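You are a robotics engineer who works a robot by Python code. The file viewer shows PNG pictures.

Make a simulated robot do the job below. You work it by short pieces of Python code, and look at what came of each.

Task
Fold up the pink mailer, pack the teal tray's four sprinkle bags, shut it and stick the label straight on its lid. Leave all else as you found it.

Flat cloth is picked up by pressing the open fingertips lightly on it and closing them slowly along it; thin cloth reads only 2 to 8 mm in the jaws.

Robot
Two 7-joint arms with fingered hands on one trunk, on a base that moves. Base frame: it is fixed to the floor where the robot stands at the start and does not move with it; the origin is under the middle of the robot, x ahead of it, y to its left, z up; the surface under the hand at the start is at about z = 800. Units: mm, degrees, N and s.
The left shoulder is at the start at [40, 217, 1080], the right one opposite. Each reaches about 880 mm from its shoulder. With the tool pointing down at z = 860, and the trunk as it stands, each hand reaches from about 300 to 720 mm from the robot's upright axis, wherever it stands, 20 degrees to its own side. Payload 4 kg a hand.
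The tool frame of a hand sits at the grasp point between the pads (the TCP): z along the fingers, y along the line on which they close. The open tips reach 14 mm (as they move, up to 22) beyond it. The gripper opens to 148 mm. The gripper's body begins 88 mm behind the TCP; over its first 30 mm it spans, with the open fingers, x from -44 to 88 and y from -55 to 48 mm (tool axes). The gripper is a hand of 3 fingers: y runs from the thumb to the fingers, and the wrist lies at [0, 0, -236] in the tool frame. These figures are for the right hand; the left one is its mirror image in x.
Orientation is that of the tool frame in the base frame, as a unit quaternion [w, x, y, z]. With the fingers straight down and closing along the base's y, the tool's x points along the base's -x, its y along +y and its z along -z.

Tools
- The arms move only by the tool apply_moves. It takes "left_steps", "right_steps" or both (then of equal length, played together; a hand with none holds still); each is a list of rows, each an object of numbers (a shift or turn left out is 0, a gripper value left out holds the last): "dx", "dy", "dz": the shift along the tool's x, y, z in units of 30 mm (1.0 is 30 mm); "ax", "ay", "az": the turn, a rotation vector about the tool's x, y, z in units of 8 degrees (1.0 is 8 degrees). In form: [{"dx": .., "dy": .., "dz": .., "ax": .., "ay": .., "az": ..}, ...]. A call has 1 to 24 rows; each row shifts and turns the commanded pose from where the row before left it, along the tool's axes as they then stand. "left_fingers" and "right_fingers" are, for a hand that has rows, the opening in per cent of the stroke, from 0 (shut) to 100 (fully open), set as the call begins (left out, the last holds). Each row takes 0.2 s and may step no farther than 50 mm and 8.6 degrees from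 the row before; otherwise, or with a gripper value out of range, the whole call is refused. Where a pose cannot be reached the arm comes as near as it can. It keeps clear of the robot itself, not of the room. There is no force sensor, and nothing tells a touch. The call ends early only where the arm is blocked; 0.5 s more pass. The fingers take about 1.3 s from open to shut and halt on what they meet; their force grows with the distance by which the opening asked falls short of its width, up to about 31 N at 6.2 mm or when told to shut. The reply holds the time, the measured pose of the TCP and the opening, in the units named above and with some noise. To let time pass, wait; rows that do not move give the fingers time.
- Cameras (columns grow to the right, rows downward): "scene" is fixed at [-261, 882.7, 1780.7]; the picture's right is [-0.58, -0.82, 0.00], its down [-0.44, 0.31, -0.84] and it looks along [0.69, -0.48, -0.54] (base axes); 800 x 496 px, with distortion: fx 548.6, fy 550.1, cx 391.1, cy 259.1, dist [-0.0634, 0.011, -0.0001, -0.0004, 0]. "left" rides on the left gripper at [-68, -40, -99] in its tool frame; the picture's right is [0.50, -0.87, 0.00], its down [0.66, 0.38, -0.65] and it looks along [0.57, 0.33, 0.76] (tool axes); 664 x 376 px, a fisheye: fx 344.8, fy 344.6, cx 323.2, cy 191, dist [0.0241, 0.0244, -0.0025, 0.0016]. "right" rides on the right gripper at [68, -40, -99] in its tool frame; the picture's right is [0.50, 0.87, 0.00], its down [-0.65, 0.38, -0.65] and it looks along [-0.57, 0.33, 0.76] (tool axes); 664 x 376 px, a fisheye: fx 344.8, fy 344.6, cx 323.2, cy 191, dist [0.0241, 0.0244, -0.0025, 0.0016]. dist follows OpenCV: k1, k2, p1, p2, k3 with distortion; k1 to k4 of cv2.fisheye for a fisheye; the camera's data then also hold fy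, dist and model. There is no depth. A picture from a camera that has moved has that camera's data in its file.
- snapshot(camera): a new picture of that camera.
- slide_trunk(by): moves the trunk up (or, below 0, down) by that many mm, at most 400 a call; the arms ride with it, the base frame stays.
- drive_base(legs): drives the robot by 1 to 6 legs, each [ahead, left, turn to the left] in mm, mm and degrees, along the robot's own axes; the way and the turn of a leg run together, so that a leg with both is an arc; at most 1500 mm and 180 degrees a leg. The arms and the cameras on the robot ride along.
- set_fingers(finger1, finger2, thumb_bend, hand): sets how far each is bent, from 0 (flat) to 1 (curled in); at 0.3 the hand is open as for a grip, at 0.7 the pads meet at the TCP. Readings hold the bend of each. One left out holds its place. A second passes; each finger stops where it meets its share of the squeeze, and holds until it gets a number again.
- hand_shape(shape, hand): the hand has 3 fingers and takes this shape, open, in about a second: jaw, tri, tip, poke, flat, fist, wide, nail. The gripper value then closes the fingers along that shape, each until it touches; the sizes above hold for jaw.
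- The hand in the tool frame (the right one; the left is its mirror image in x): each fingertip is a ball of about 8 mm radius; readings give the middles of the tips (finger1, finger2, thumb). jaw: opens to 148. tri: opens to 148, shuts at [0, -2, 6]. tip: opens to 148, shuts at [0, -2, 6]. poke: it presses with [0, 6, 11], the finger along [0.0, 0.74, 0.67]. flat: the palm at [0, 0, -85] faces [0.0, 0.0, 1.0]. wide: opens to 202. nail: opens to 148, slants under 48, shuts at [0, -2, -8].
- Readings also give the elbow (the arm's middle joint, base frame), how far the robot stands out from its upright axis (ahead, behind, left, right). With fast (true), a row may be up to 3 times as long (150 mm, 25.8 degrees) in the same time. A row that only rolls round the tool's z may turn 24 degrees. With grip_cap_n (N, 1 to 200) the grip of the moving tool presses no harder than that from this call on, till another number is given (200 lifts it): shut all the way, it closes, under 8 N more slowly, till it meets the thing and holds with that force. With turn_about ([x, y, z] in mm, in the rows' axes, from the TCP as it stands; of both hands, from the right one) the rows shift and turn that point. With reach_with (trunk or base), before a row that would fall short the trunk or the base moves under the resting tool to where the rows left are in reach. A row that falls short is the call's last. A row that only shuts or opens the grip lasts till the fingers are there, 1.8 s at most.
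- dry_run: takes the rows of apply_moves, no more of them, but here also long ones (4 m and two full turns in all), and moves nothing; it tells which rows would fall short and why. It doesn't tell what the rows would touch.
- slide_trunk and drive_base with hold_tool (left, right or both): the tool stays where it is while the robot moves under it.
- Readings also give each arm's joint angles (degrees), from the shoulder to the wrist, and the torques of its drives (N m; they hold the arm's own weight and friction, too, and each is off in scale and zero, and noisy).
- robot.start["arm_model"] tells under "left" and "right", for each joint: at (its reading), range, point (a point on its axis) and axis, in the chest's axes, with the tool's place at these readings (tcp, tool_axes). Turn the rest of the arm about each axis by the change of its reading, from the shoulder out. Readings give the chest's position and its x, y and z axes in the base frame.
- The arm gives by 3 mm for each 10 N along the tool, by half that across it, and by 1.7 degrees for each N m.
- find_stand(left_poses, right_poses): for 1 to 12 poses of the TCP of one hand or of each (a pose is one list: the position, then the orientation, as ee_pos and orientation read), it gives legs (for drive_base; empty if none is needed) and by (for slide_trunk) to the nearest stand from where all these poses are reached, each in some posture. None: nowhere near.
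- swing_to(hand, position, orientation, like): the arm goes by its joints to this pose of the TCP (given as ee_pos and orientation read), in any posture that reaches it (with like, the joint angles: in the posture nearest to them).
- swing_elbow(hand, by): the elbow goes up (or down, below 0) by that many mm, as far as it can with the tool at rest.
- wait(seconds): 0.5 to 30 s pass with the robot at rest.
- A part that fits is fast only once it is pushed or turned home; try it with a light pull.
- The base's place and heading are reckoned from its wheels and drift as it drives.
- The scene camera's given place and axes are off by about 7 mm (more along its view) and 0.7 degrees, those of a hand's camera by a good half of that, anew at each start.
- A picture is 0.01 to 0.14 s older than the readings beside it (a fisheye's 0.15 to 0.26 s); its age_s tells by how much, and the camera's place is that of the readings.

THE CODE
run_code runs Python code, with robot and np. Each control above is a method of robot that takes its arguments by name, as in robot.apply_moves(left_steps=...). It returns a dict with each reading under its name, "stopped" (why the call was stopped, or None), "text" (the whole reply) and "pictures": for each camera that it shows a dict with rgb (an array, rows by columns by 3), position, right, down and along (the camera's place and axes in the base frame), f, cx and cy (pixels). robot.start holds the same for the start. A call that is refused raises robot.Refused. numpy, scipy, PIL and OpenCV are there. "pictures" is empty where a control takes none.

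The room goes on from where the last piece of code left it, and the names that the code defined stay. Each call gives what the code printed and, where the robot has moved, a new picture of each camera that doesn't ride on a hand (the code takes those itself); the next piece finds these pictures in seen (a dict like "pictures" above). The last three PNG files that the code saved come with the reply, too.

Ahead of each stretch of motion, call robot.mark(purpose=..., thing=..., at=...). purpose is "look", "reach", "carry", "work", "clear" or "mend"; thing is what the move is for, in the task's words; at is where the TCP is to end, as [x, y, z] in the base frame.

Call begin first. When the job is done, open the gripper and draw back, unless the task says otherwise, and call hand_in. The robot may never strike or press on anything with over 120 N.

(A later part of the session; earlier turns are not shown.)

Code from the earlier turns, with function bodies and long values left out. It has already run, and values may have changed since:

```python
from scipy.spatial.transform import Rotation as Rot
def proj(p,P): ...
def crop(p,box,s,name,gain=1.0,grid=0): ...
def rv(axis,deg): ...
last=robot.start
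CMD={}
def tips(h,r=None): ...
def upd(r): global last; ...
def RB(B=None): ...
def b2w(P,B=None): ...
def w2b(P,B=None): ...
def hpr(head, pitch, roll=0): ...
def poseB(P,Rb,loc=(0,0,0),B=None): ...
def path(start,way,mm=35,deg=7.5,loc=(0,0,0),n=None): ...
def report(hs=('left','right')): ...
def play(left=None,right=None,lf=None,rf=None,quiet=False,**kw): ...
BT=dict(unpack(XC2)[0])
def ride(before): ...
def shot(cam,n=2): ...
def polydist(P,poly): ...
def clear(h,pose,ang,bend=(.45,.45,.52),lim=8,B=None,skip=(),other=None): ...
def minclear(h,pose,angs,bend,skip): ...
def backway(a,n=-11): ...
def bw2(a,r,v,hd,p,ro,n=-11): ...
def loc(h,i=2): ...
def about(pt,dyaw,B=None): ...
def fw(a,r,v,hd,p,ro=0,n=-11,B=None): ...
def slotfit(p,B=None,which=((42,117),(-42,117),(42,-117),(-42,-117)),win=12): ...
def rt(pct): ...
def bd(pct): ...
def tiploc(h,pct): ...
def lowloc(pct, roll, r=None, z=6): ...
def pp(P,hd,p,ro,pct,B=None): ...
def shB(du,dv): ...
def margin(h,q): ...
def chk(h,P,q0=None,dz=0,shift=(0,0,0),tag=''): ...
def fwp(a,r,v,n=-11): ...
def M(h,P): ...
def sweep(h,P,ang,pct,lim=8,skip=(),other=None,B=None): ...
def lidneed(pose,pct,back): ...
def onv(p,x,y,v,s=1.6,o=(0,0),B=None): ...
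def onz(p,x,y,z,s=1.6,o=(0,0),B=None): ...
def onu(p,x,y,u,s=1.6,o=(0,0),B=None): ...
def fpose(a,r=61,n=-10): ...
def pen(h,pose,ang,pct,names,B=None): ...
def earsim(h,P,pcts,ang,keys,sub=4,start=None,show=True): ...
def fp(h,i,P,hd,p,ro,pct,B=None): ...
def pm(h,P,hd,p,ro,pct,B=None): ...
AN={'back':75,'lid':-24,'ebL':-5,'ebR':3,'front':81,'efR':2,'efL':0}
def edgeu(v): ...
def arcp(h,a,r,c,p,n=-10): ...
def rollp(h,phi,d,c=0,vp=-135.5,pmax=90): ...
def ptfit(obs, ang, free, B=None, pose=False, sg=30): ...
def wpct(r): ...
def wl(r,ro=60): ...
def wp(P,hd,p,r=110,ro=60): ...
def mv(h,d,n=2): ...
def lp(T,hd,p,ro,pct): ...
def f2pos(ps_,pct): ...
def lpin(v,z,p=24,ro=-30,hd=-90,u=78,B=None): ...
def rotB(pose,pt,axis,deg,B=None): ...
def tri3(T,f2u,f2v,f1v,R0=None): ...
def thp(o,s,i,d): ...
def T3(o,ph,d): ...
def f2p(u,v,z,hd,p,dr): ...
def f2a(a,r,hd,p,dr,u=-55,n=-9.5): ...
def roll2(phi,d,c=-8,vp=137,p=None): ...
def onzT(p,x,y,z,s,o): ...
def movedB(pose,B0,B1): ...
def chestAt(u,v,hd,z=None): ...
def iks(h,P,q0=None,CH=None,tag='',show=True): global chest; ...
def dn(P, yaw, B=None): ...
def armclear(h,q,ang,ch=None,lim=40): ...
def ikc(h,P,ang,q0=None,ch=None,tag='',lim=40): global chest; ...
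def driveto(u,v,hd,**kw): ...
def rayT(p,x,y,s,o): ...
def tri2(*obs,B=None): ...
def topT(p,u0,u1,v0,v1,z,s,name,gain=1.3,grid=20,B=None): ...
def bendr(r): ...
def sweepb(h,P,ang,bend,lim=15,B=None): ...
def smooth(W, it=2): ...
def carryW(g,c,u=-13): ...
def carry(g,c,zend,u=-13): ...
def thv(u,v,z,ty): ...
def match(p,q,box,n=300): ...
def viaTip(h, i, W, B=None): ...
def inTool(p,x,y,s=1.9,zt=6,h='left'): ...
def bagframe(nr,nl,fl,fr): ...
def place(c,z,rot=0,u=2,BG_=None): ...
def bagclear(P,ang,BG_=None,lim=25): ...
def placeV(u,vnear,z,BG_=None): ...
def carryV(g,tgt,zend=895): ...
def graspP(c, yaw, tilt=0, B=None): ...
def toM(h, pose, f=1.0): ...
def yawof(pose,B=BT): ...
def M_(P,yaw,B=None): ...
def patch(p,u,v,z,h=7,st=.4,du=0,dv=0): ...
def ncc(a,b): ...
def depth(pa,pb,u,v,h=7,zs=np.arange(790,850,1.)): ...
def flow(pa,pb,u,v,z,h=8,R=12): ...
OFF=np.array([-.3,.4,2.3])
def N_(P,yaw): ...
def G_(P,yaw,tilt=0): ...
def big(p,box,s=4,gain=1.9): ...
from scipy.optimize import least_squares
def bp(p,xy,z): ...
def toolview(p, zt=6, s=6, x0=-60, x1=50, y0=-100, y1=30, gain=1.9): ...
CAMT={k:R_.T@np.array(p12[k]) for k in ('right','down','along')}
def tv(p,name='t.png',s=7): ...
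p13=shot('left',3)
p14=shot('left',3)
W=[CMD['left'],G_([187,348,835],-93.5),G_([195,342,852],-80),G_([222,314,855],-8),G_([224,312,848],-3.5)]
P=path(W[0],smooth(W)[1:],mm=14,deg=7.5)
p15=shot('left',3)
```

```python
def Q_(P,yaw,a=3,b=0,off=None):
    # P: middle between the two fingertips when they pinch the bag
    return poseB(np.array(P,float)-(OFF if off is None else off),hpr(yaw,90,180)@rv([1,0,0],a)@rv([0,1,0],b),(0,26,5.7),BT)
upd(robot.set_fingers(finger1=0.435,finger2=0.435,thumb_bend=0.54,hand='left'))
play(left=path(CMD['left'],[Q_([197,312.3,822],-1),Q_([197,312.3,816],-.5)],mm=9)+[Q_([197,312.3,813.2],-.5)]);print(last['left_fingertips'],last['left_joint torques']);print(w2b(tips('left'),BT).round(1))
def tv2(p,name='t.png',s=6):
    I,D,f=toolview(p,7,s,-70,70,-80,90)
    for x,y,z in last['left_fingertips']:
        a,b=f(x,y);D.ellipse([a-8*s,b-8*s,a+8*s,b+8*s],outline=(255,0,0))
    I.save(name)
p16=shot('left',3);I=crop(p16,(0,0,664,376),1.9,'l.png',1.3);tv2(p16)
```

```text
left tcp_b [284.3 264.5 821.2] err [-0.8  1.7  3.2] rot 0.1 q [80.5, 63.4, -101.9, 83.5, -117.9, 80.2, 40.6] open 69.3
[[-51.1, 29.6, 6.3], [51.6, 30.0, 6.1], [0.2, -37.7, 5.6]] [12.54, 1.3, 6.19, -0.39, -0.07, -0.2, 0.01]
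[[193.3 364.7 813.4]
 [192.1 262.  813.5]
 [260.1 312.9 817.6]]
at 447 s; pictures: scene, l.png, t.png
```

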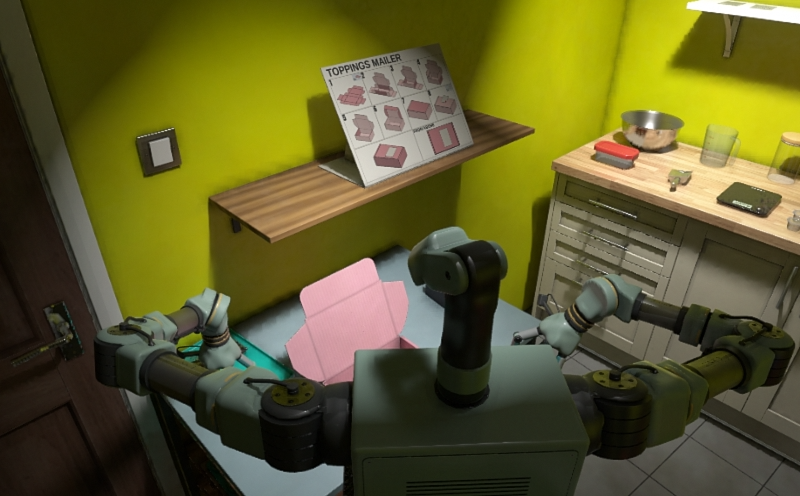

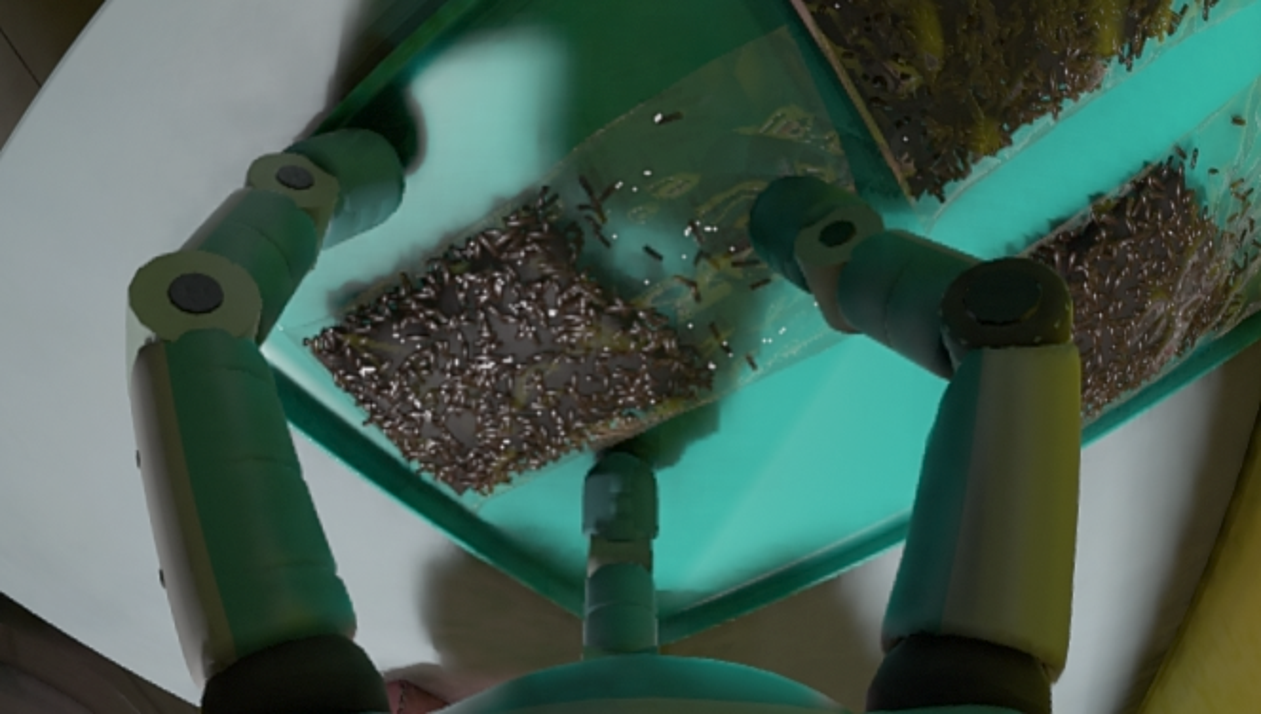

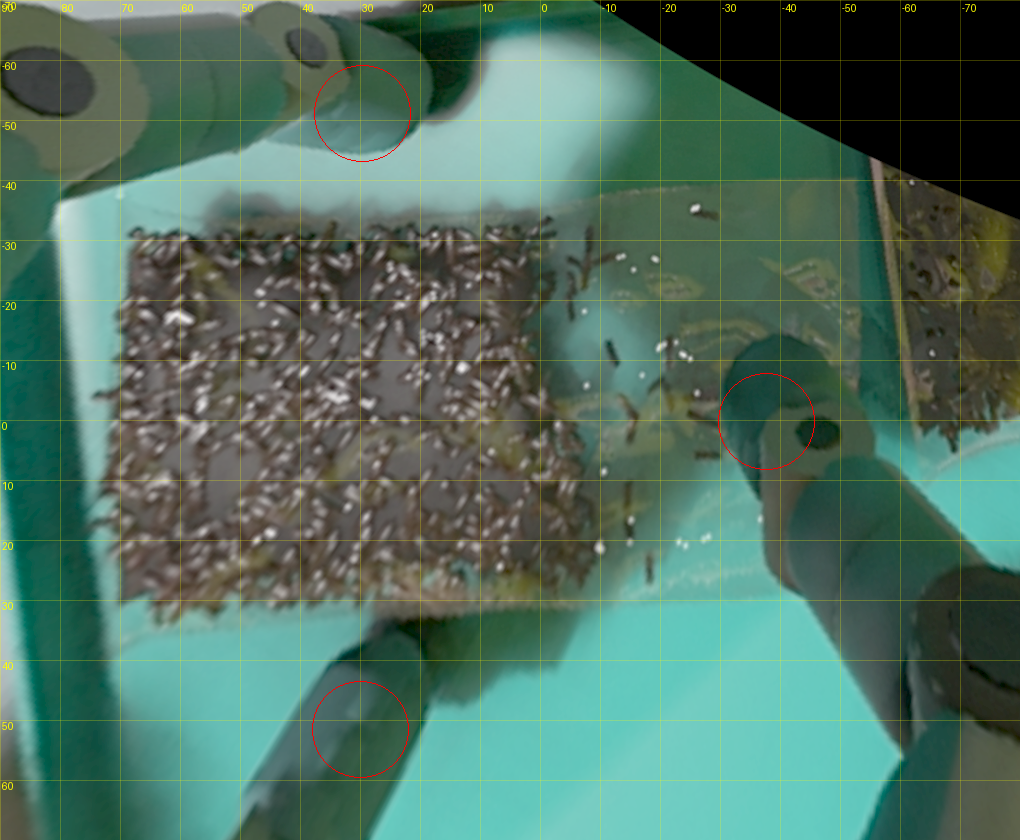

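```python
upd(robot.set_fingers(finger1=0.51,finger2=0.51,hand='left'));print(last['left_fingertips'],last['left_bend'])
upd(robot.wait(seconds=0.8));print(last['left_fingertips'],last['left_bend']);report(('left',))
p17=shot('left',3);I=crop(p17,(0,0,664,376),1.9,'l.png',1.3);tv2(p17)
```

```text
[[-44.8, 24.4, 5.9], [46.2, 24.9, 5.8], [-0.4, -37.1, 6.8]] [0.46, 0.46, 0.55]
[[-44.8, 24.4, 5.9], [46.2, 24.9, 5.8], [-0.4, -37.1, 6.8]] [0.47, 0.46, 0.55]
left tcp_b [285.7 263.3 821.6] err [0.6 0.5 3.6] rot 0.3 q [80.6, 63.4, -101.8, 83.6, -118.1, 80.2, 40.7] open 61.8
at 449 s; pictures: scene, l.png, t.png
```

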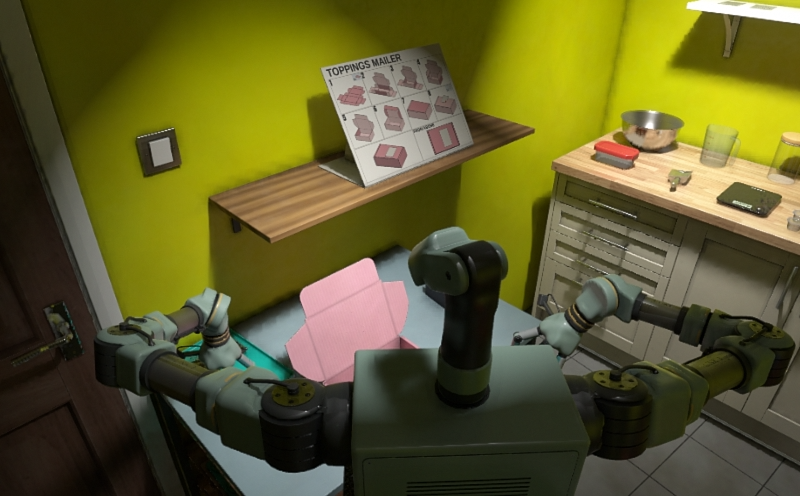

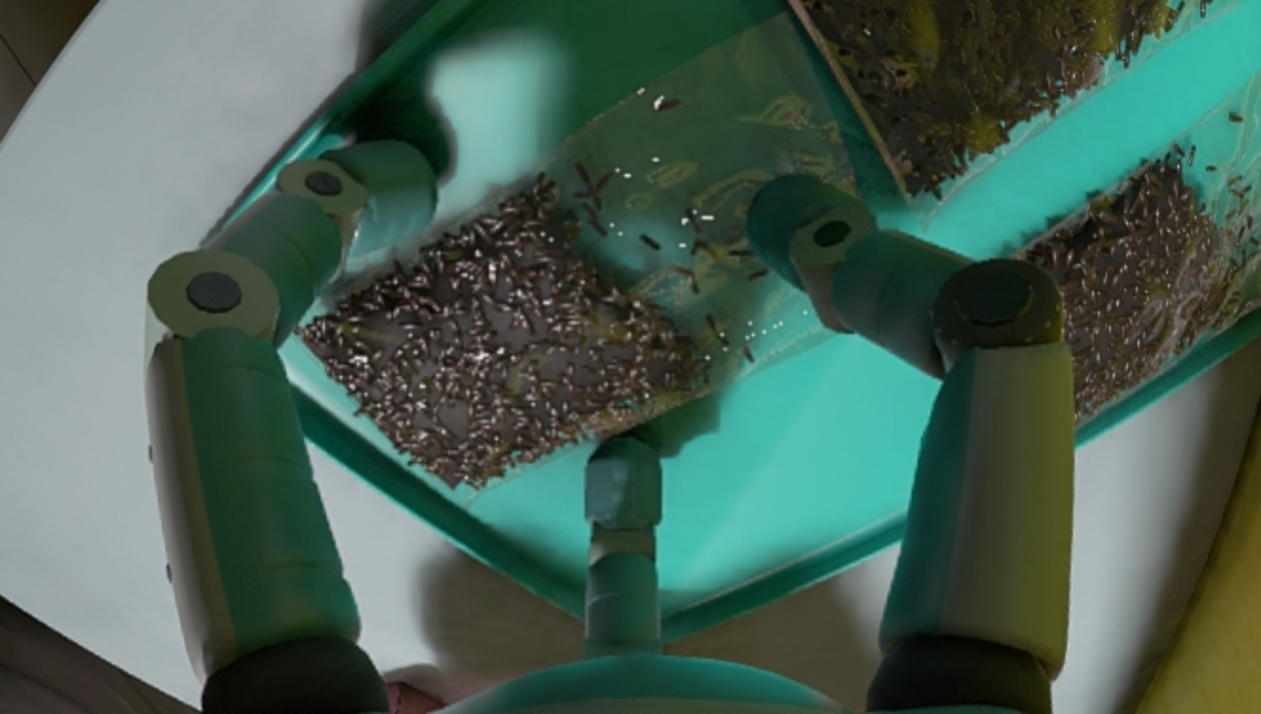

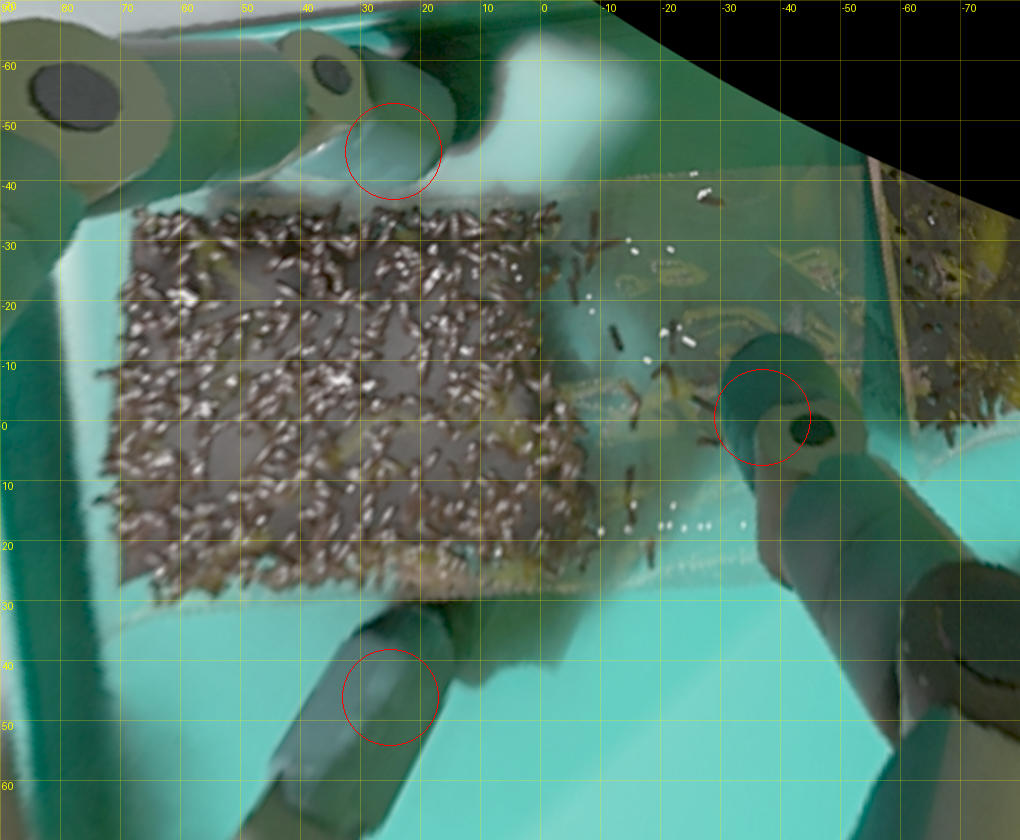

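```python
g=CMD['left'];robot.mark(purpose='carry',thing='second sprinkle bag',at=list(g[0]+[0,0,28]))
play(left=[(g[0]+[0,0,z],g[1]) for z in (2,5,9,14,20,28)])
print(last['left_fingertips'],last['left_bend'])
p18=shot('left',3);I=crop(p18,(0,0,664,376),1.9,'l.png',1.3);tv2(p18)
```

```text
left tcp_b [287.3 262.4 848.2] err [ 2.2 -0.4  2.2] rot 0.1 q [83.9, 64.4, -101.8, 85.1, -118.6, 84.3, 39.1] open 56.4
[[-38.9, 22.0, 6.3], [40.3, 21.2, 6.3], [-0.1, -38.0, 6.7]] [0.5, 0.5, 0.54]
at 451 s; pictures: scene, l.png, t.png
```

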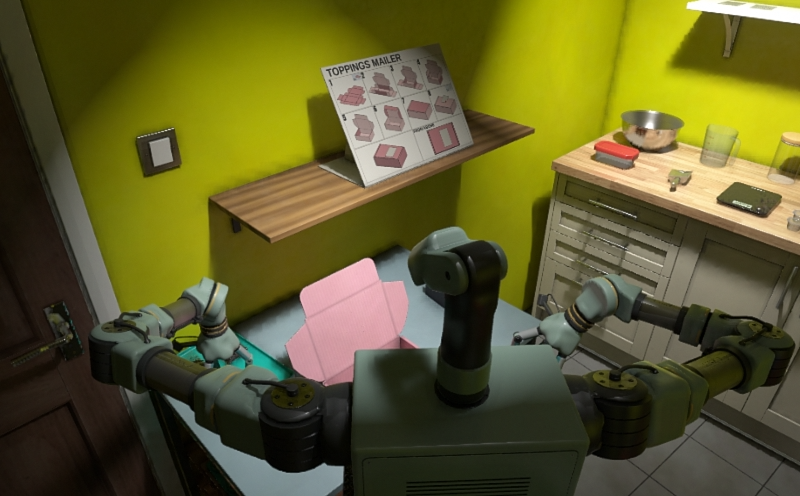

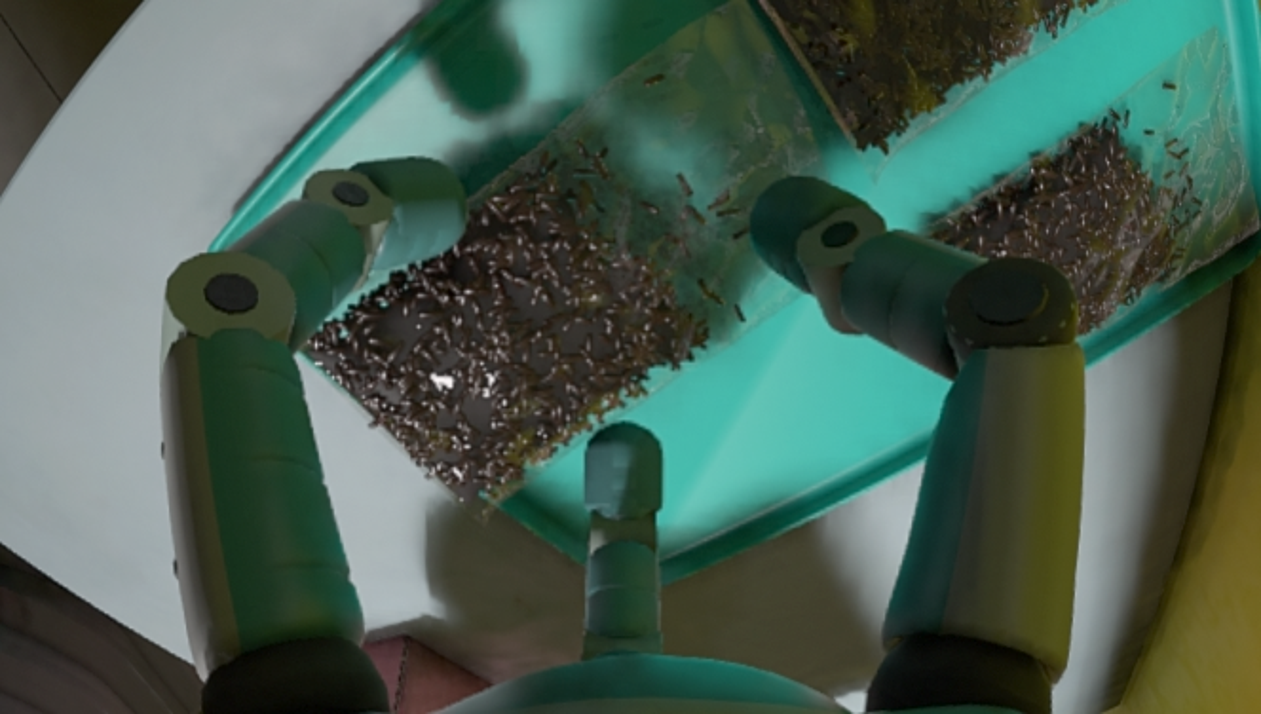

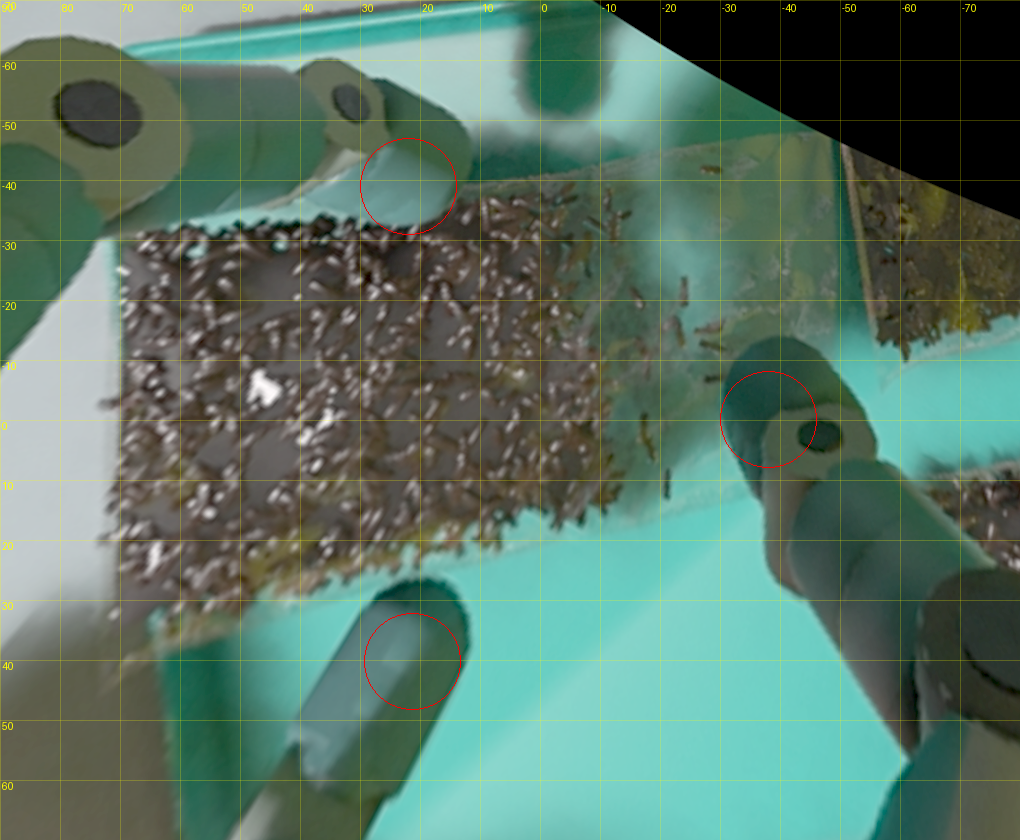

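```python
a=crop(p17,(140,0,460,290),3.9,'a.png',1.8,20);b=crop(p18,(140,0,460,290),3.9,'b.png',1.8,20)
```

```text
at 451 s; pictures: a.png, b.png
```

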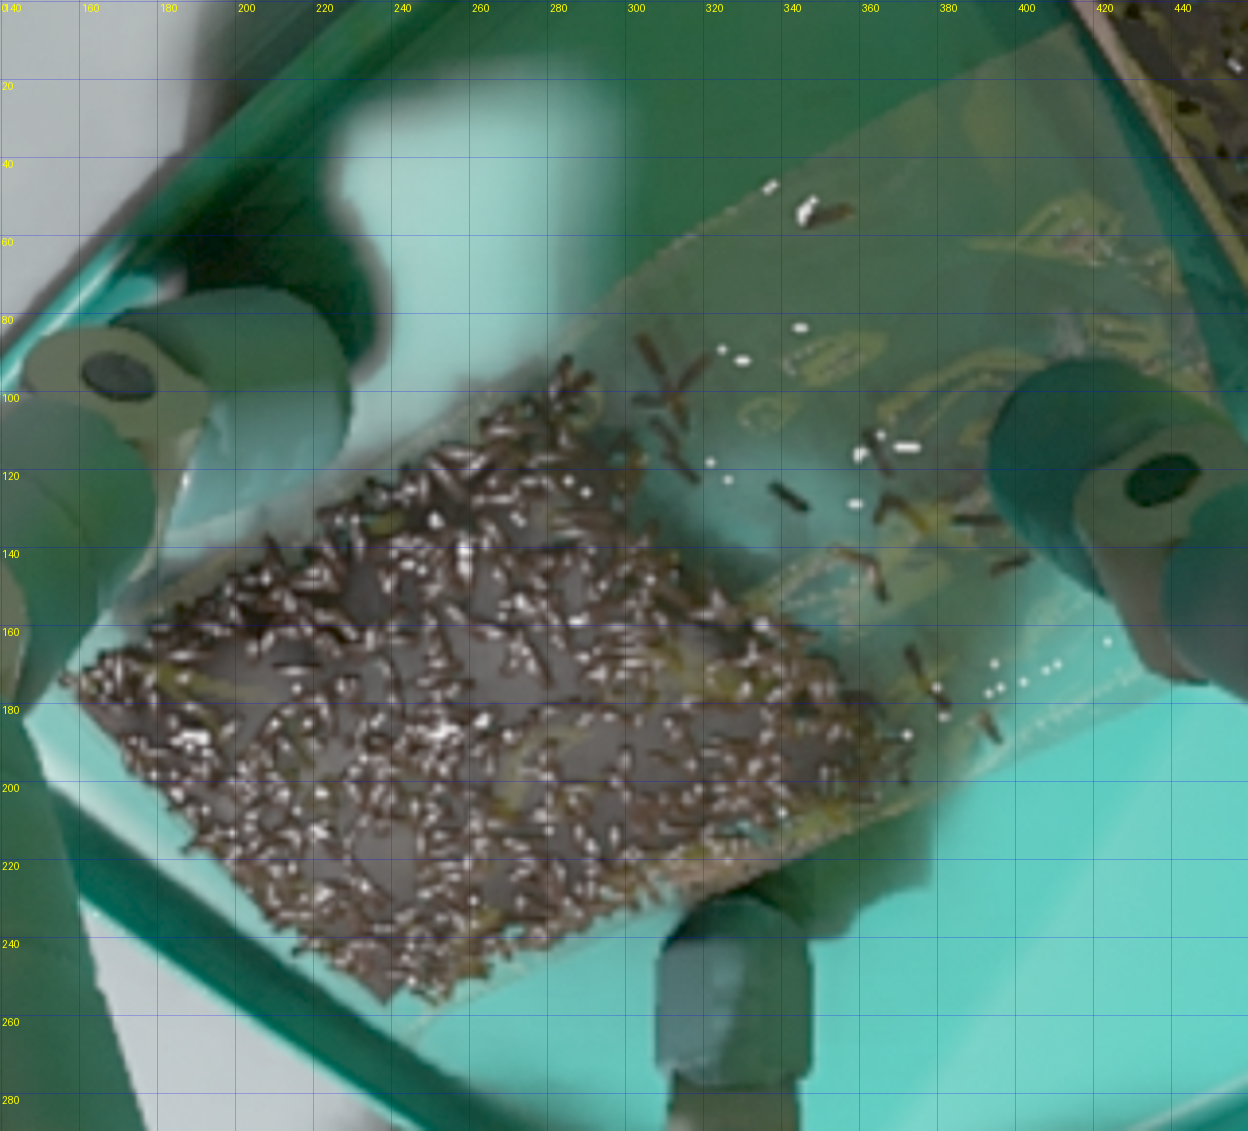

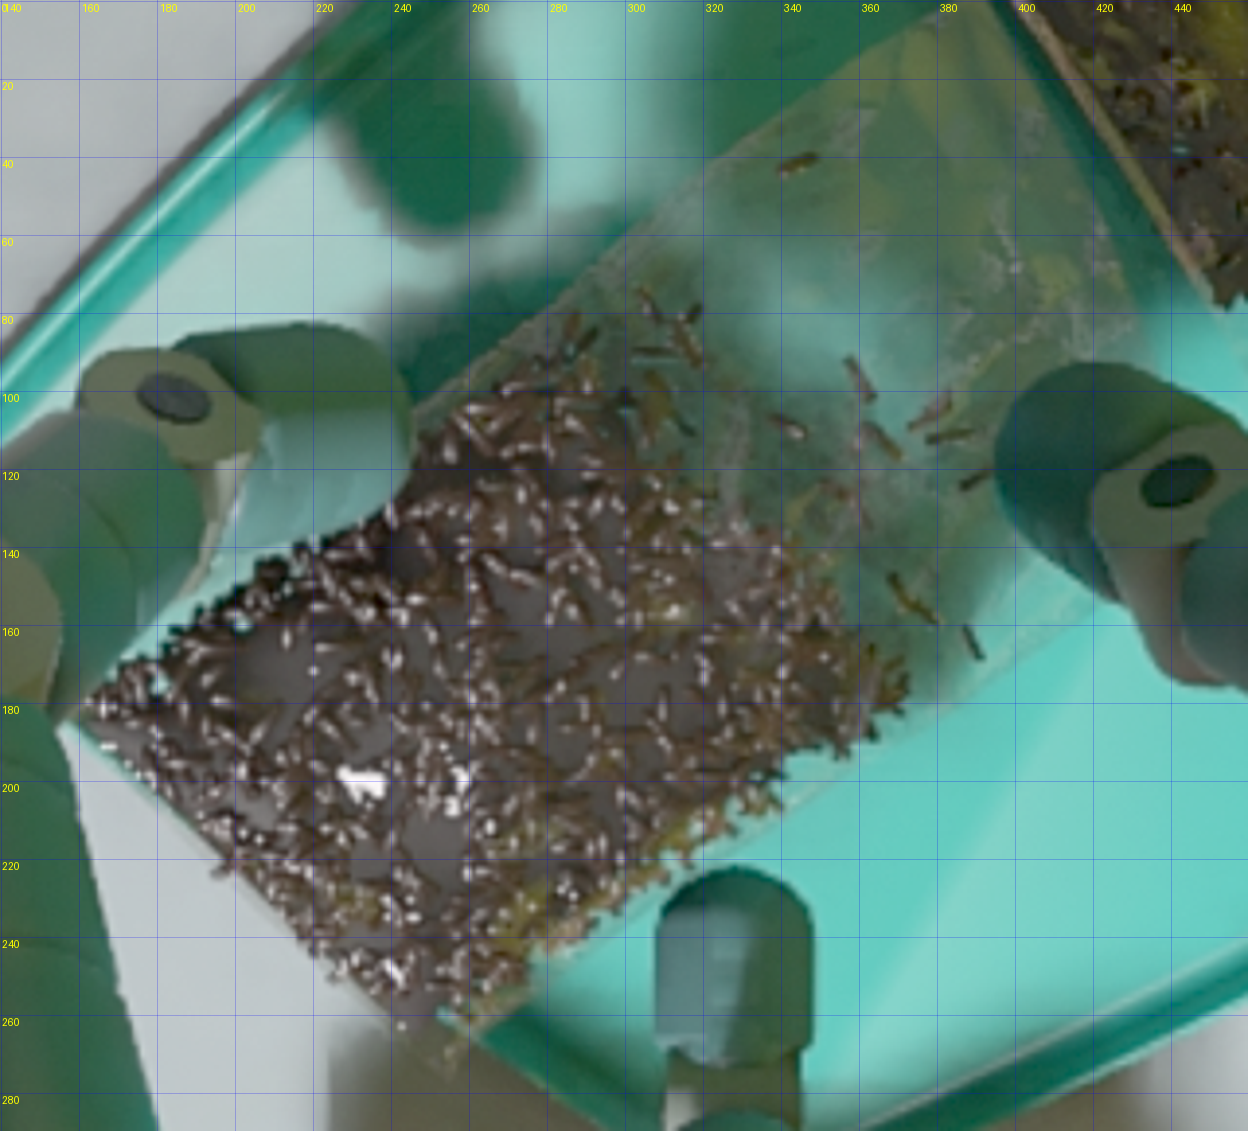

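```python
A_=np.array([(186,850),(297,951),(405,1048),(828,215),(790,497),(1010,566),(990,730),(912,660),(62,683),(653,355)])/3.9+[140-.5,-.5]
B2=np.array([(215,873),(333,977),(448,1085),(798,165),(788,427),(975,480),(973,643),(897,588),(88,705),(650,303)])/3.9+[140-.5,-.5]
pt=dict(p17);pt.update(CAMT)
def bpt(xy,z):
    c,d=rayT(pt,xy[0],xy[1],1,(.5,.5));return c+d*(z-c[2])/d[2]
for z0 in (5,9):
  X=[]
  for xy in A_:
    x=bpt(xy,z0);x=bpt(xy,z0+(25-x[1])*.07);X.append(x)
  X=np.array(X);c0=np.array([-3,25,z0])
  def T(x,Y):return (Y-c0)@Rot.from_rotvec(x[:3]).as_matrix().T+c0+x[3:]
  s=least_squares(lambda x:(proj(pt,T(x,X))-B2).ravel(),np.zeros(6),x_scale=[.01]*3+[1]*3)
  print(z0,'rot',np.degrees(s.x[:3]).round(1),'t',s.x[3:].round(1),'res',np.abs(s.fun).max().round(1))
  print(T(s.x,np.array([[-37.5,25,z0],[31.5,25,z0],[-3,71,z0-3.2],[-3,-54,z0+5.5]])).round(1))
```

```text
5 rot [-14.    2.3  -2.1] t [ 2.  -1.5  6.8] res 1.8
[[-35.5  24.9  13. ]
 [ 33.4  22.1  10.5]
 [  0.2  67.3  -2.5]
 [ -3.2 -51.8  36.3]]
9 rot [-14.    2.3  -2.1] t [ 2.  -1.4  7.6] res 1.8
[[-35.5  25.   17.9]
 [ 33.4  22.2  15.4]
 [  0.3  67.4   2.4]
 [ -3.2 -51.7  41.1]]
at 451 s; pictures: none, as the robot has not moved
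```

```python
g=CMD['left'];R_=RB(BT)
robot.mark(purpose='mend',thing='second sprinkle bag',at=list(g[0]+R_@np.array([-23,-11,-26.])))
play(left=[(g[0]+R_@np.array(d,float),g[1]) for d in ([-4,-1,0],[-11,-3,0],[-19,-5,0],[-27,-7.5,-1],[-34,-9.5,-2],[-39,-11,-4],[-41,-11,-7],[-41,-11,-9])])
print(last['left_fingertips'],last['left_bend'])
p19=shot('left',3);I=crop(p19,(0,0,664,376),1.9,'l.png',1.3);tv2(p19)
```

```text
left tcp_b [243.9 252.4 841.4] err [-0.3  0.7  4.4] rot 0.2 q [82.6, 65.7, -101.6, 95.3, -122.5, 84.2, 48.7] open 55.9
[[-38.9, 22.0, 6.3], [39.9, 23.1, 5.6], [-0.1, -38.0, 6.7]] [0.5, 0.5, 0.54]
at 453 s; pictures: scene, l.png, t.png
```

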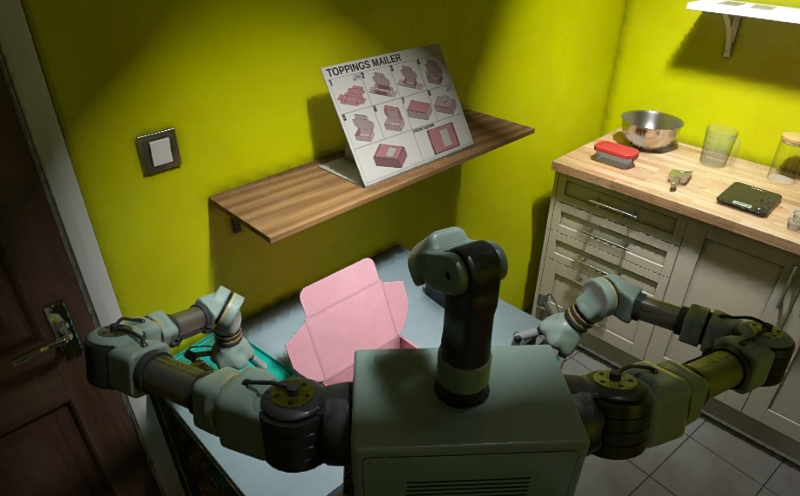

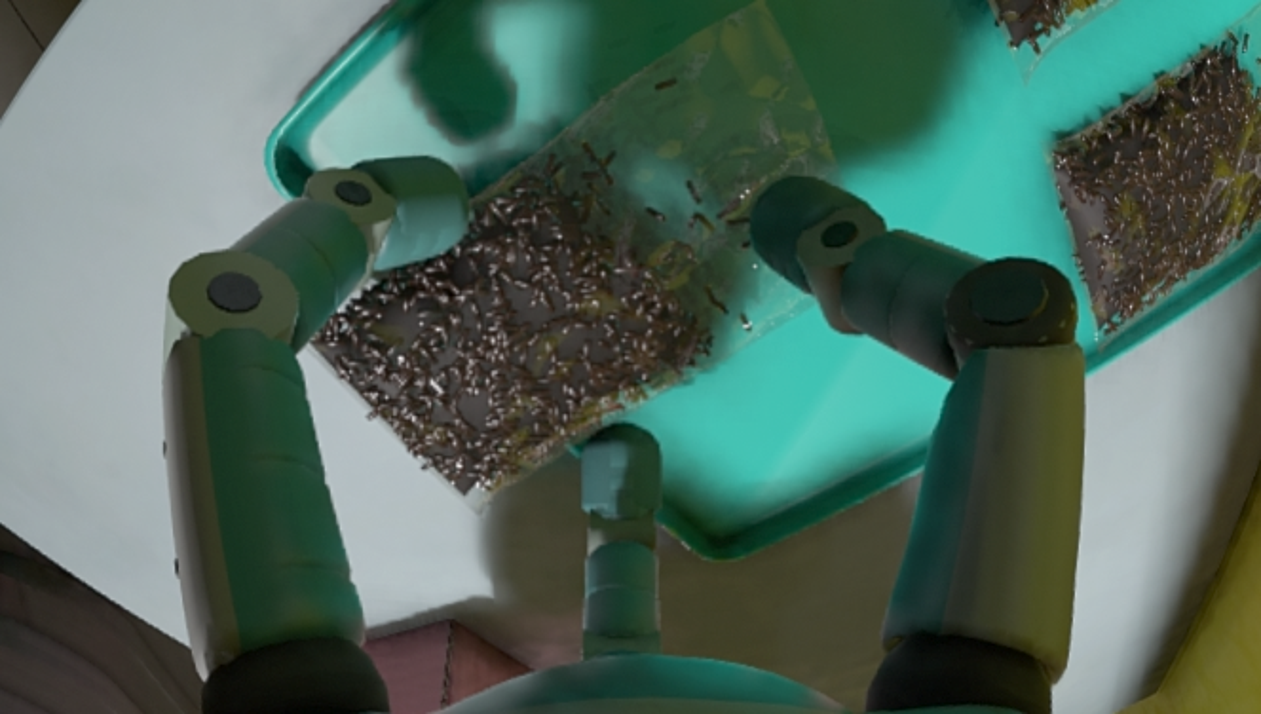

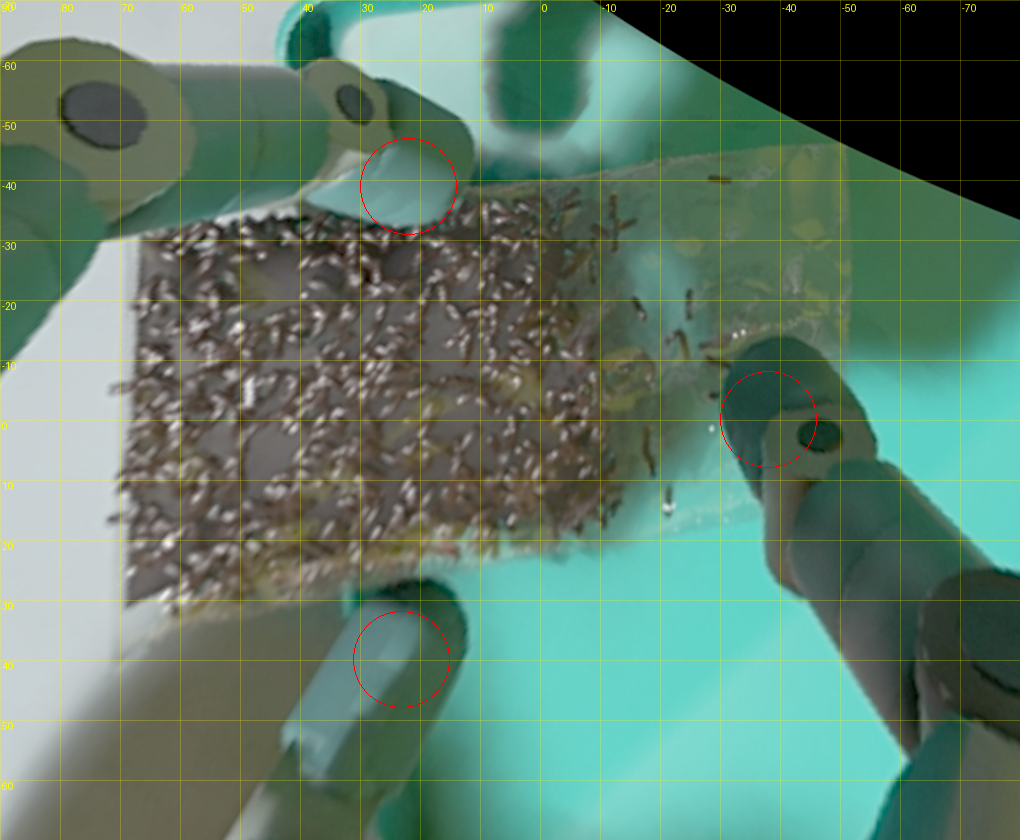

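```python
upd(robot.set_fingers(finger1=0.425,finger2=0.425,thumb_bend=0.59,hand='left'));print(last['left_fingertips'],last['left_bend'])
p20=shot('left',3);I=crop(p20,(0,0,664,376),1.9,'l.png',1.3);topT(p20,90,270,230,390,818,4.5,'t.png',gain=1.6);print(w2b(tips('left'),BT).round(1),w2b(p20['position'],BT))
```

```text
[[-51.4, 30.0, 6.3], [50.7, 29.4, 5.6], [0.0, -28.4, 6.5]] [0.42, 0.42, 0.59]
[[152.6 352.9 833.6]
 [152.4 250.8 834.6]
 [210.5 301.  836.6]] [216.3 373.4 947.9]
at 454 s; pictures: scene, l.png, t.png
```

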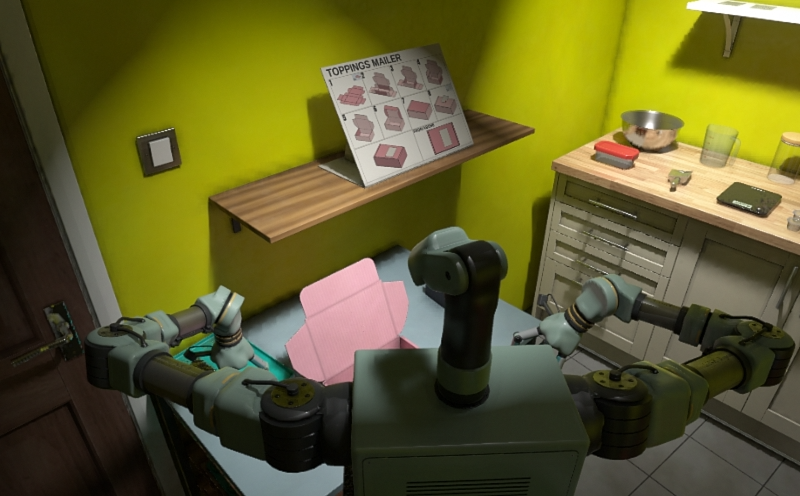

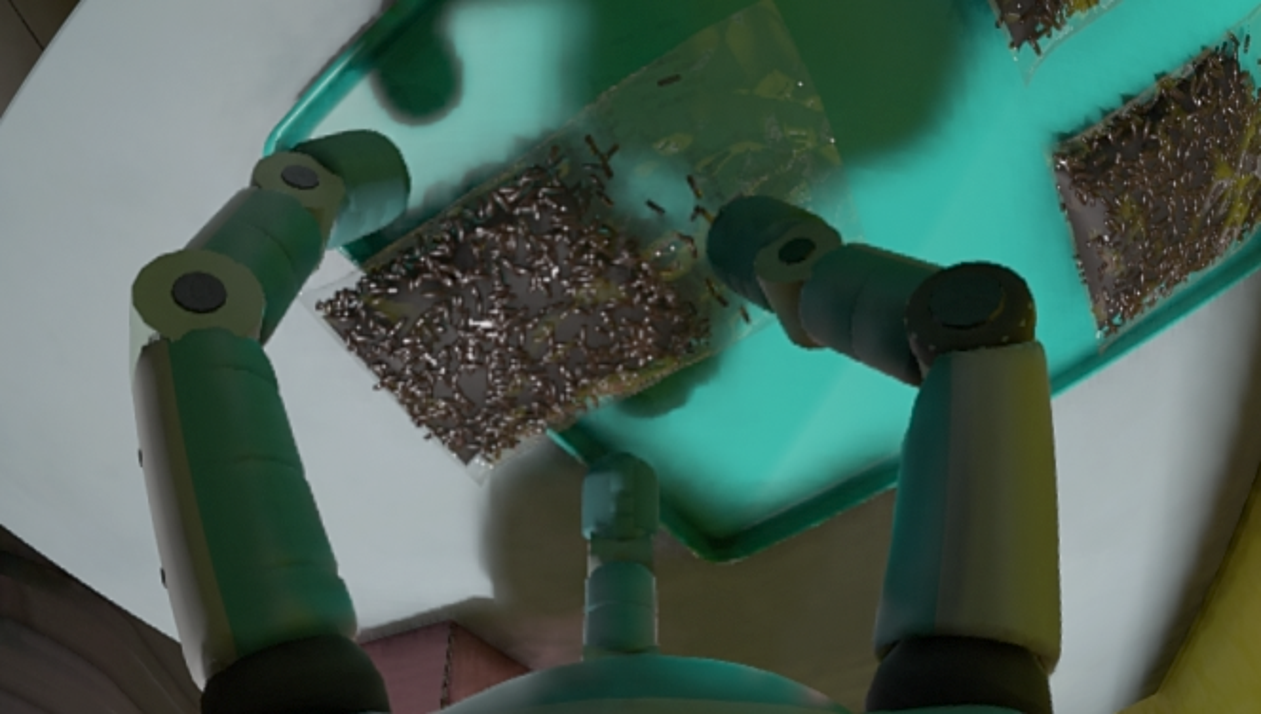

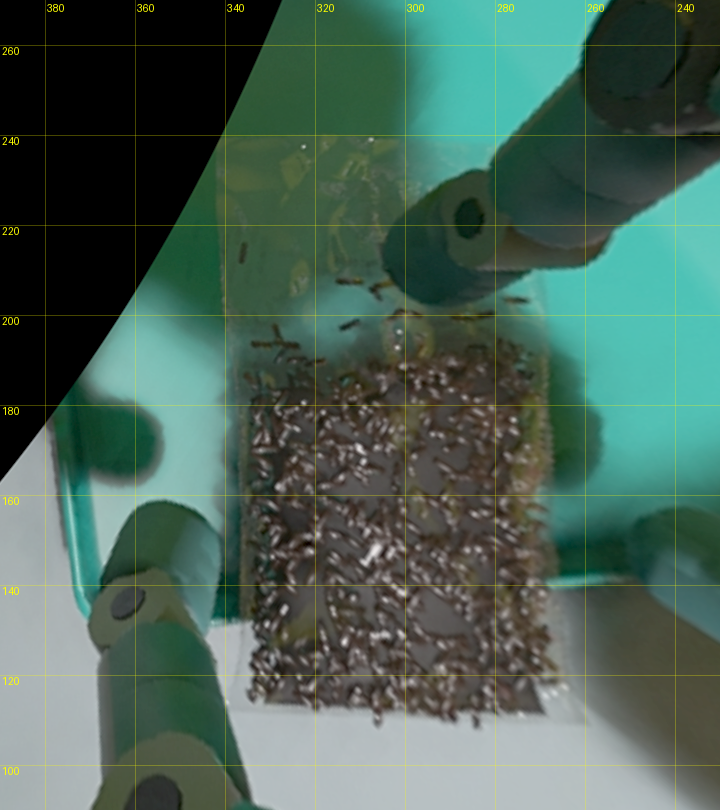

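```python
play(left=path(CMD['left'],[Q_([172,302,828],0,3.5),Q_([177,302,819],0,4)],mm=8)+[Q_([177,302,815],0,4)]);print(w2b(tips('left'),BT).round(1))
p21=shot('left',3);I=crop(p21,(0,0,664,376),1.9,'l0.png',1.3)
upd(robot.set_fingers(finger1=0.54,finger2=0.54,hand='left'));print(last['left_fingertips'],last['left_bend'])
upd(robot.wait(seconds=1.0));print(last['left_fingertips'],last['left_bend']);report(('left',))
p22=shot('left',3);I=crop(p22,(0,0,664,376),1.9,'l.png',1.3);tv2(p22)
```

```text
left tcp_b [263.8 253.2 822.9] err [-1.2  0.5  2.7] rot 0.4 q [80.2, 63.8, -101.1, 89.4, -121.4, 81.2, 47.0] open 61.9
[[171.9 353.4 814.7]
 [172.7 251.3 815.5]
 [230.3 302.2 818.2]]
[[-46.0, 25.1, 6.4], [45.9, 24.9, 5.8], [0.0, -28.4, 6.5]] [0.46, 0.46, 0.59]
[[-46.0, 25.1, 6.4], [45.9, 24.9, 5.8], [0.0, -28.4, 6.5]] [0.46, 0.46, 0.59]
left tcp_b [263.7 253.3 822.9] err [-1.3  0.6  2.7] rot 0.4 q [80.2, 63.8, -101.1, 89.5, -121.4, 81.2, 47.0] open 55.7
at 457 s; pictures: scene, l0.png, l.png, t.png
```

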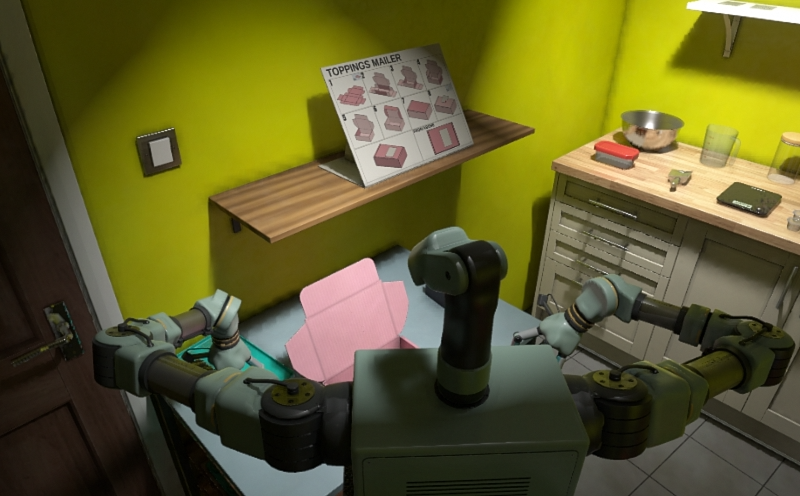

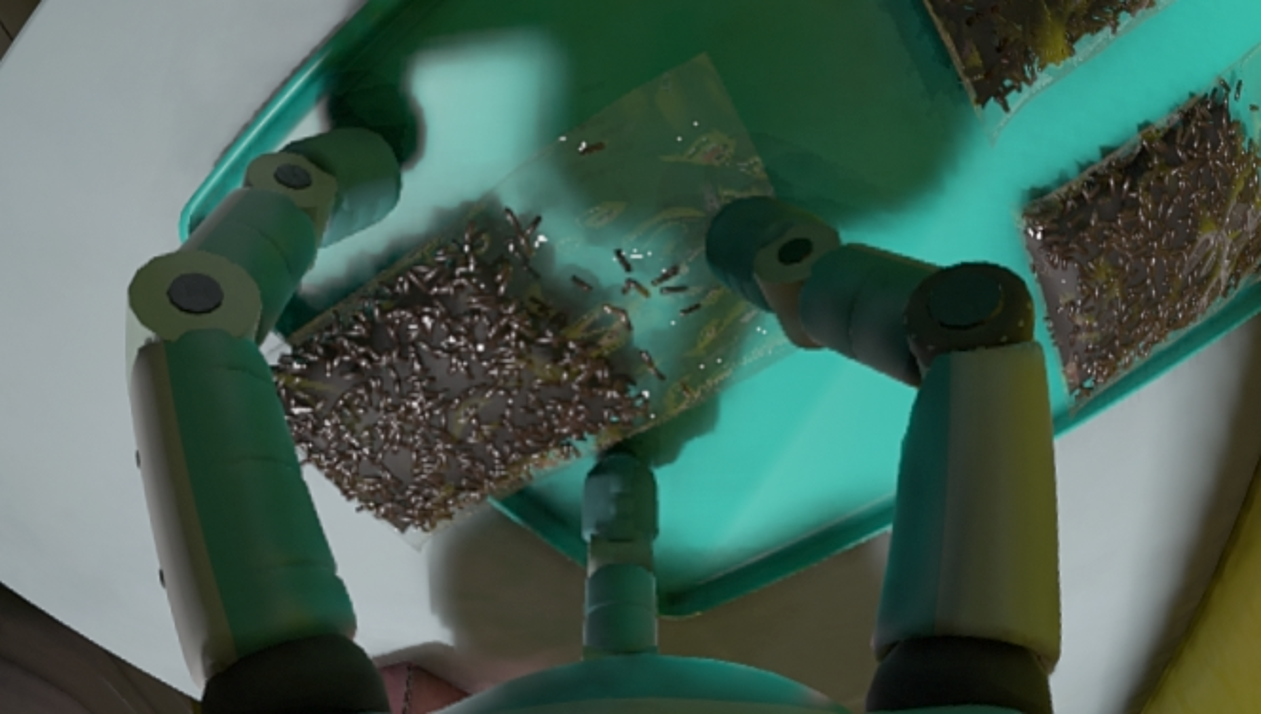

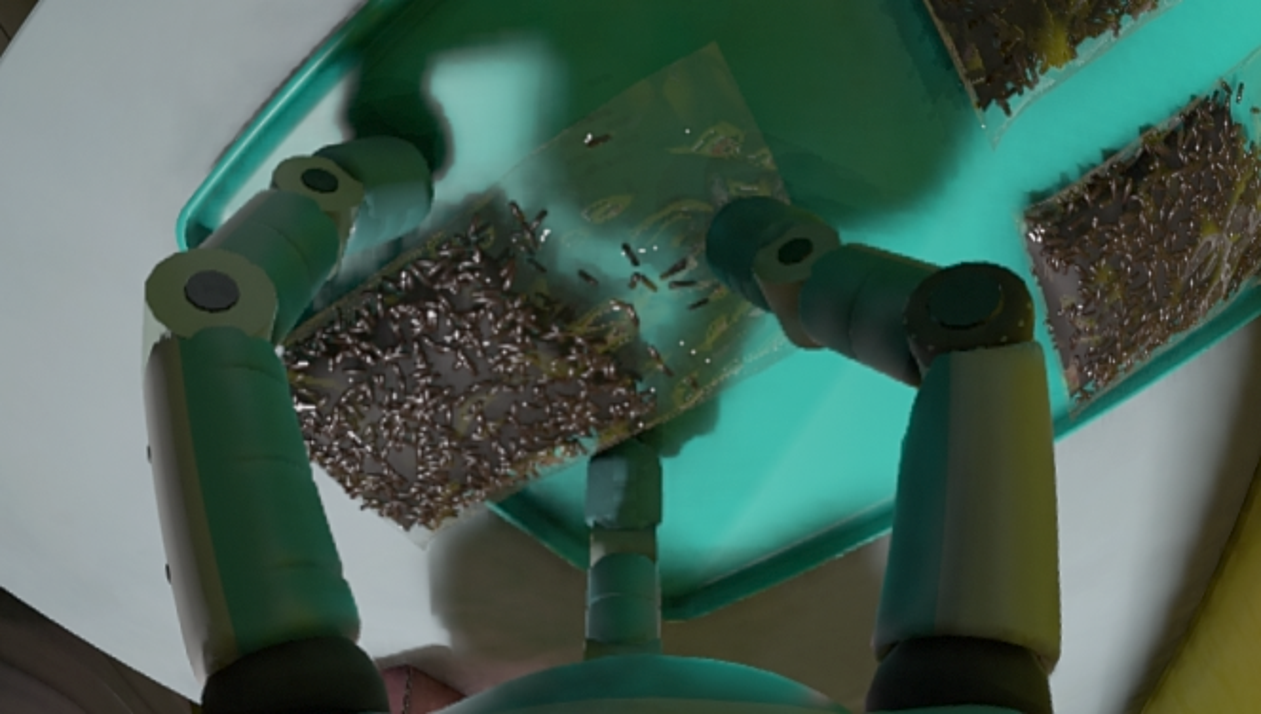

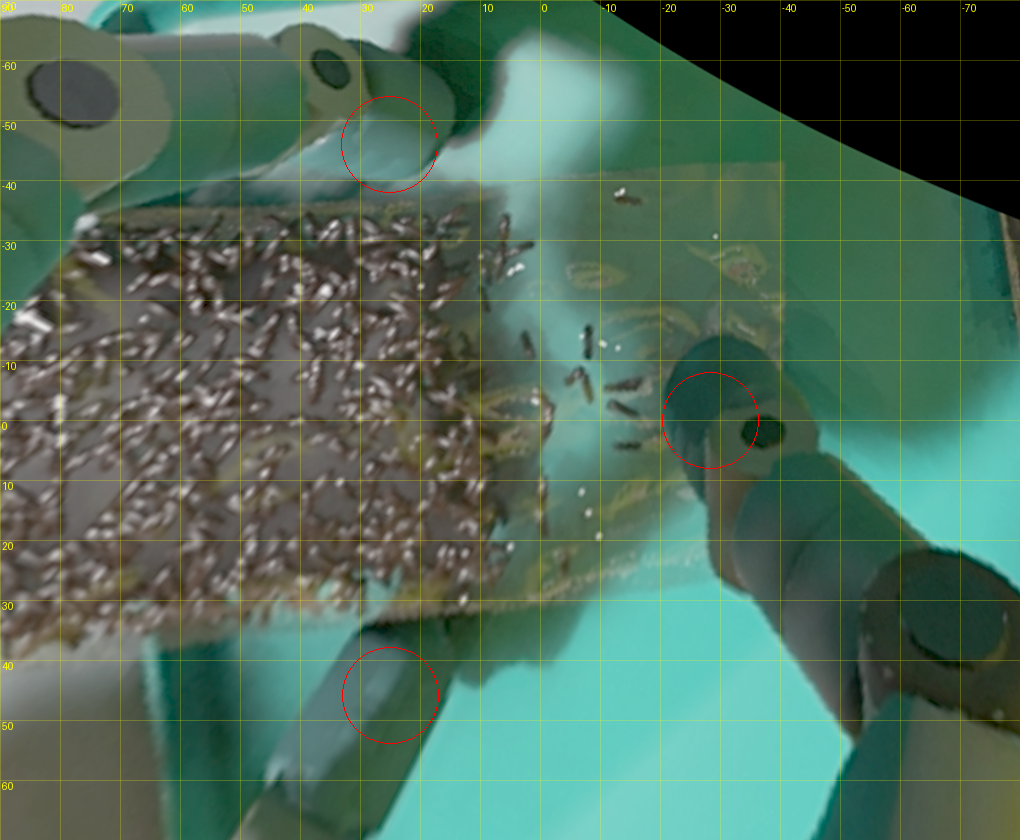

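```python
g=CMD['left'];robot.mark(purpose='carry',thing='second sprinkle bag',at=list(g[0]+[0,0,36]))
play(left=[(g[0]+[0,0,z],g[1]) for z in (2,5,9,14,20,28,36)])
print(last['left_fingertips'],last['left_bend'])
p23=shot('left',3);I=crop(p23,(0,0,664,376),1.9,'l.png',1.3);tv2(p23)
```

```text
left tcp_b [263.5 254.  859.8] err [-1.5  1.3  3.6] rot 0.4 q [84.7, 65.5, -100.8, 92.0, -121.9, 86.7, 44.9] open 55.7
[[-46.0, 25.1, 6.4], [45.9, 24.9, 5.8], [0.0, -28.4, 6.5]] [0.46, 0.46, 0.59]
at 459 s; pictures: scene, l.png, t.png
```

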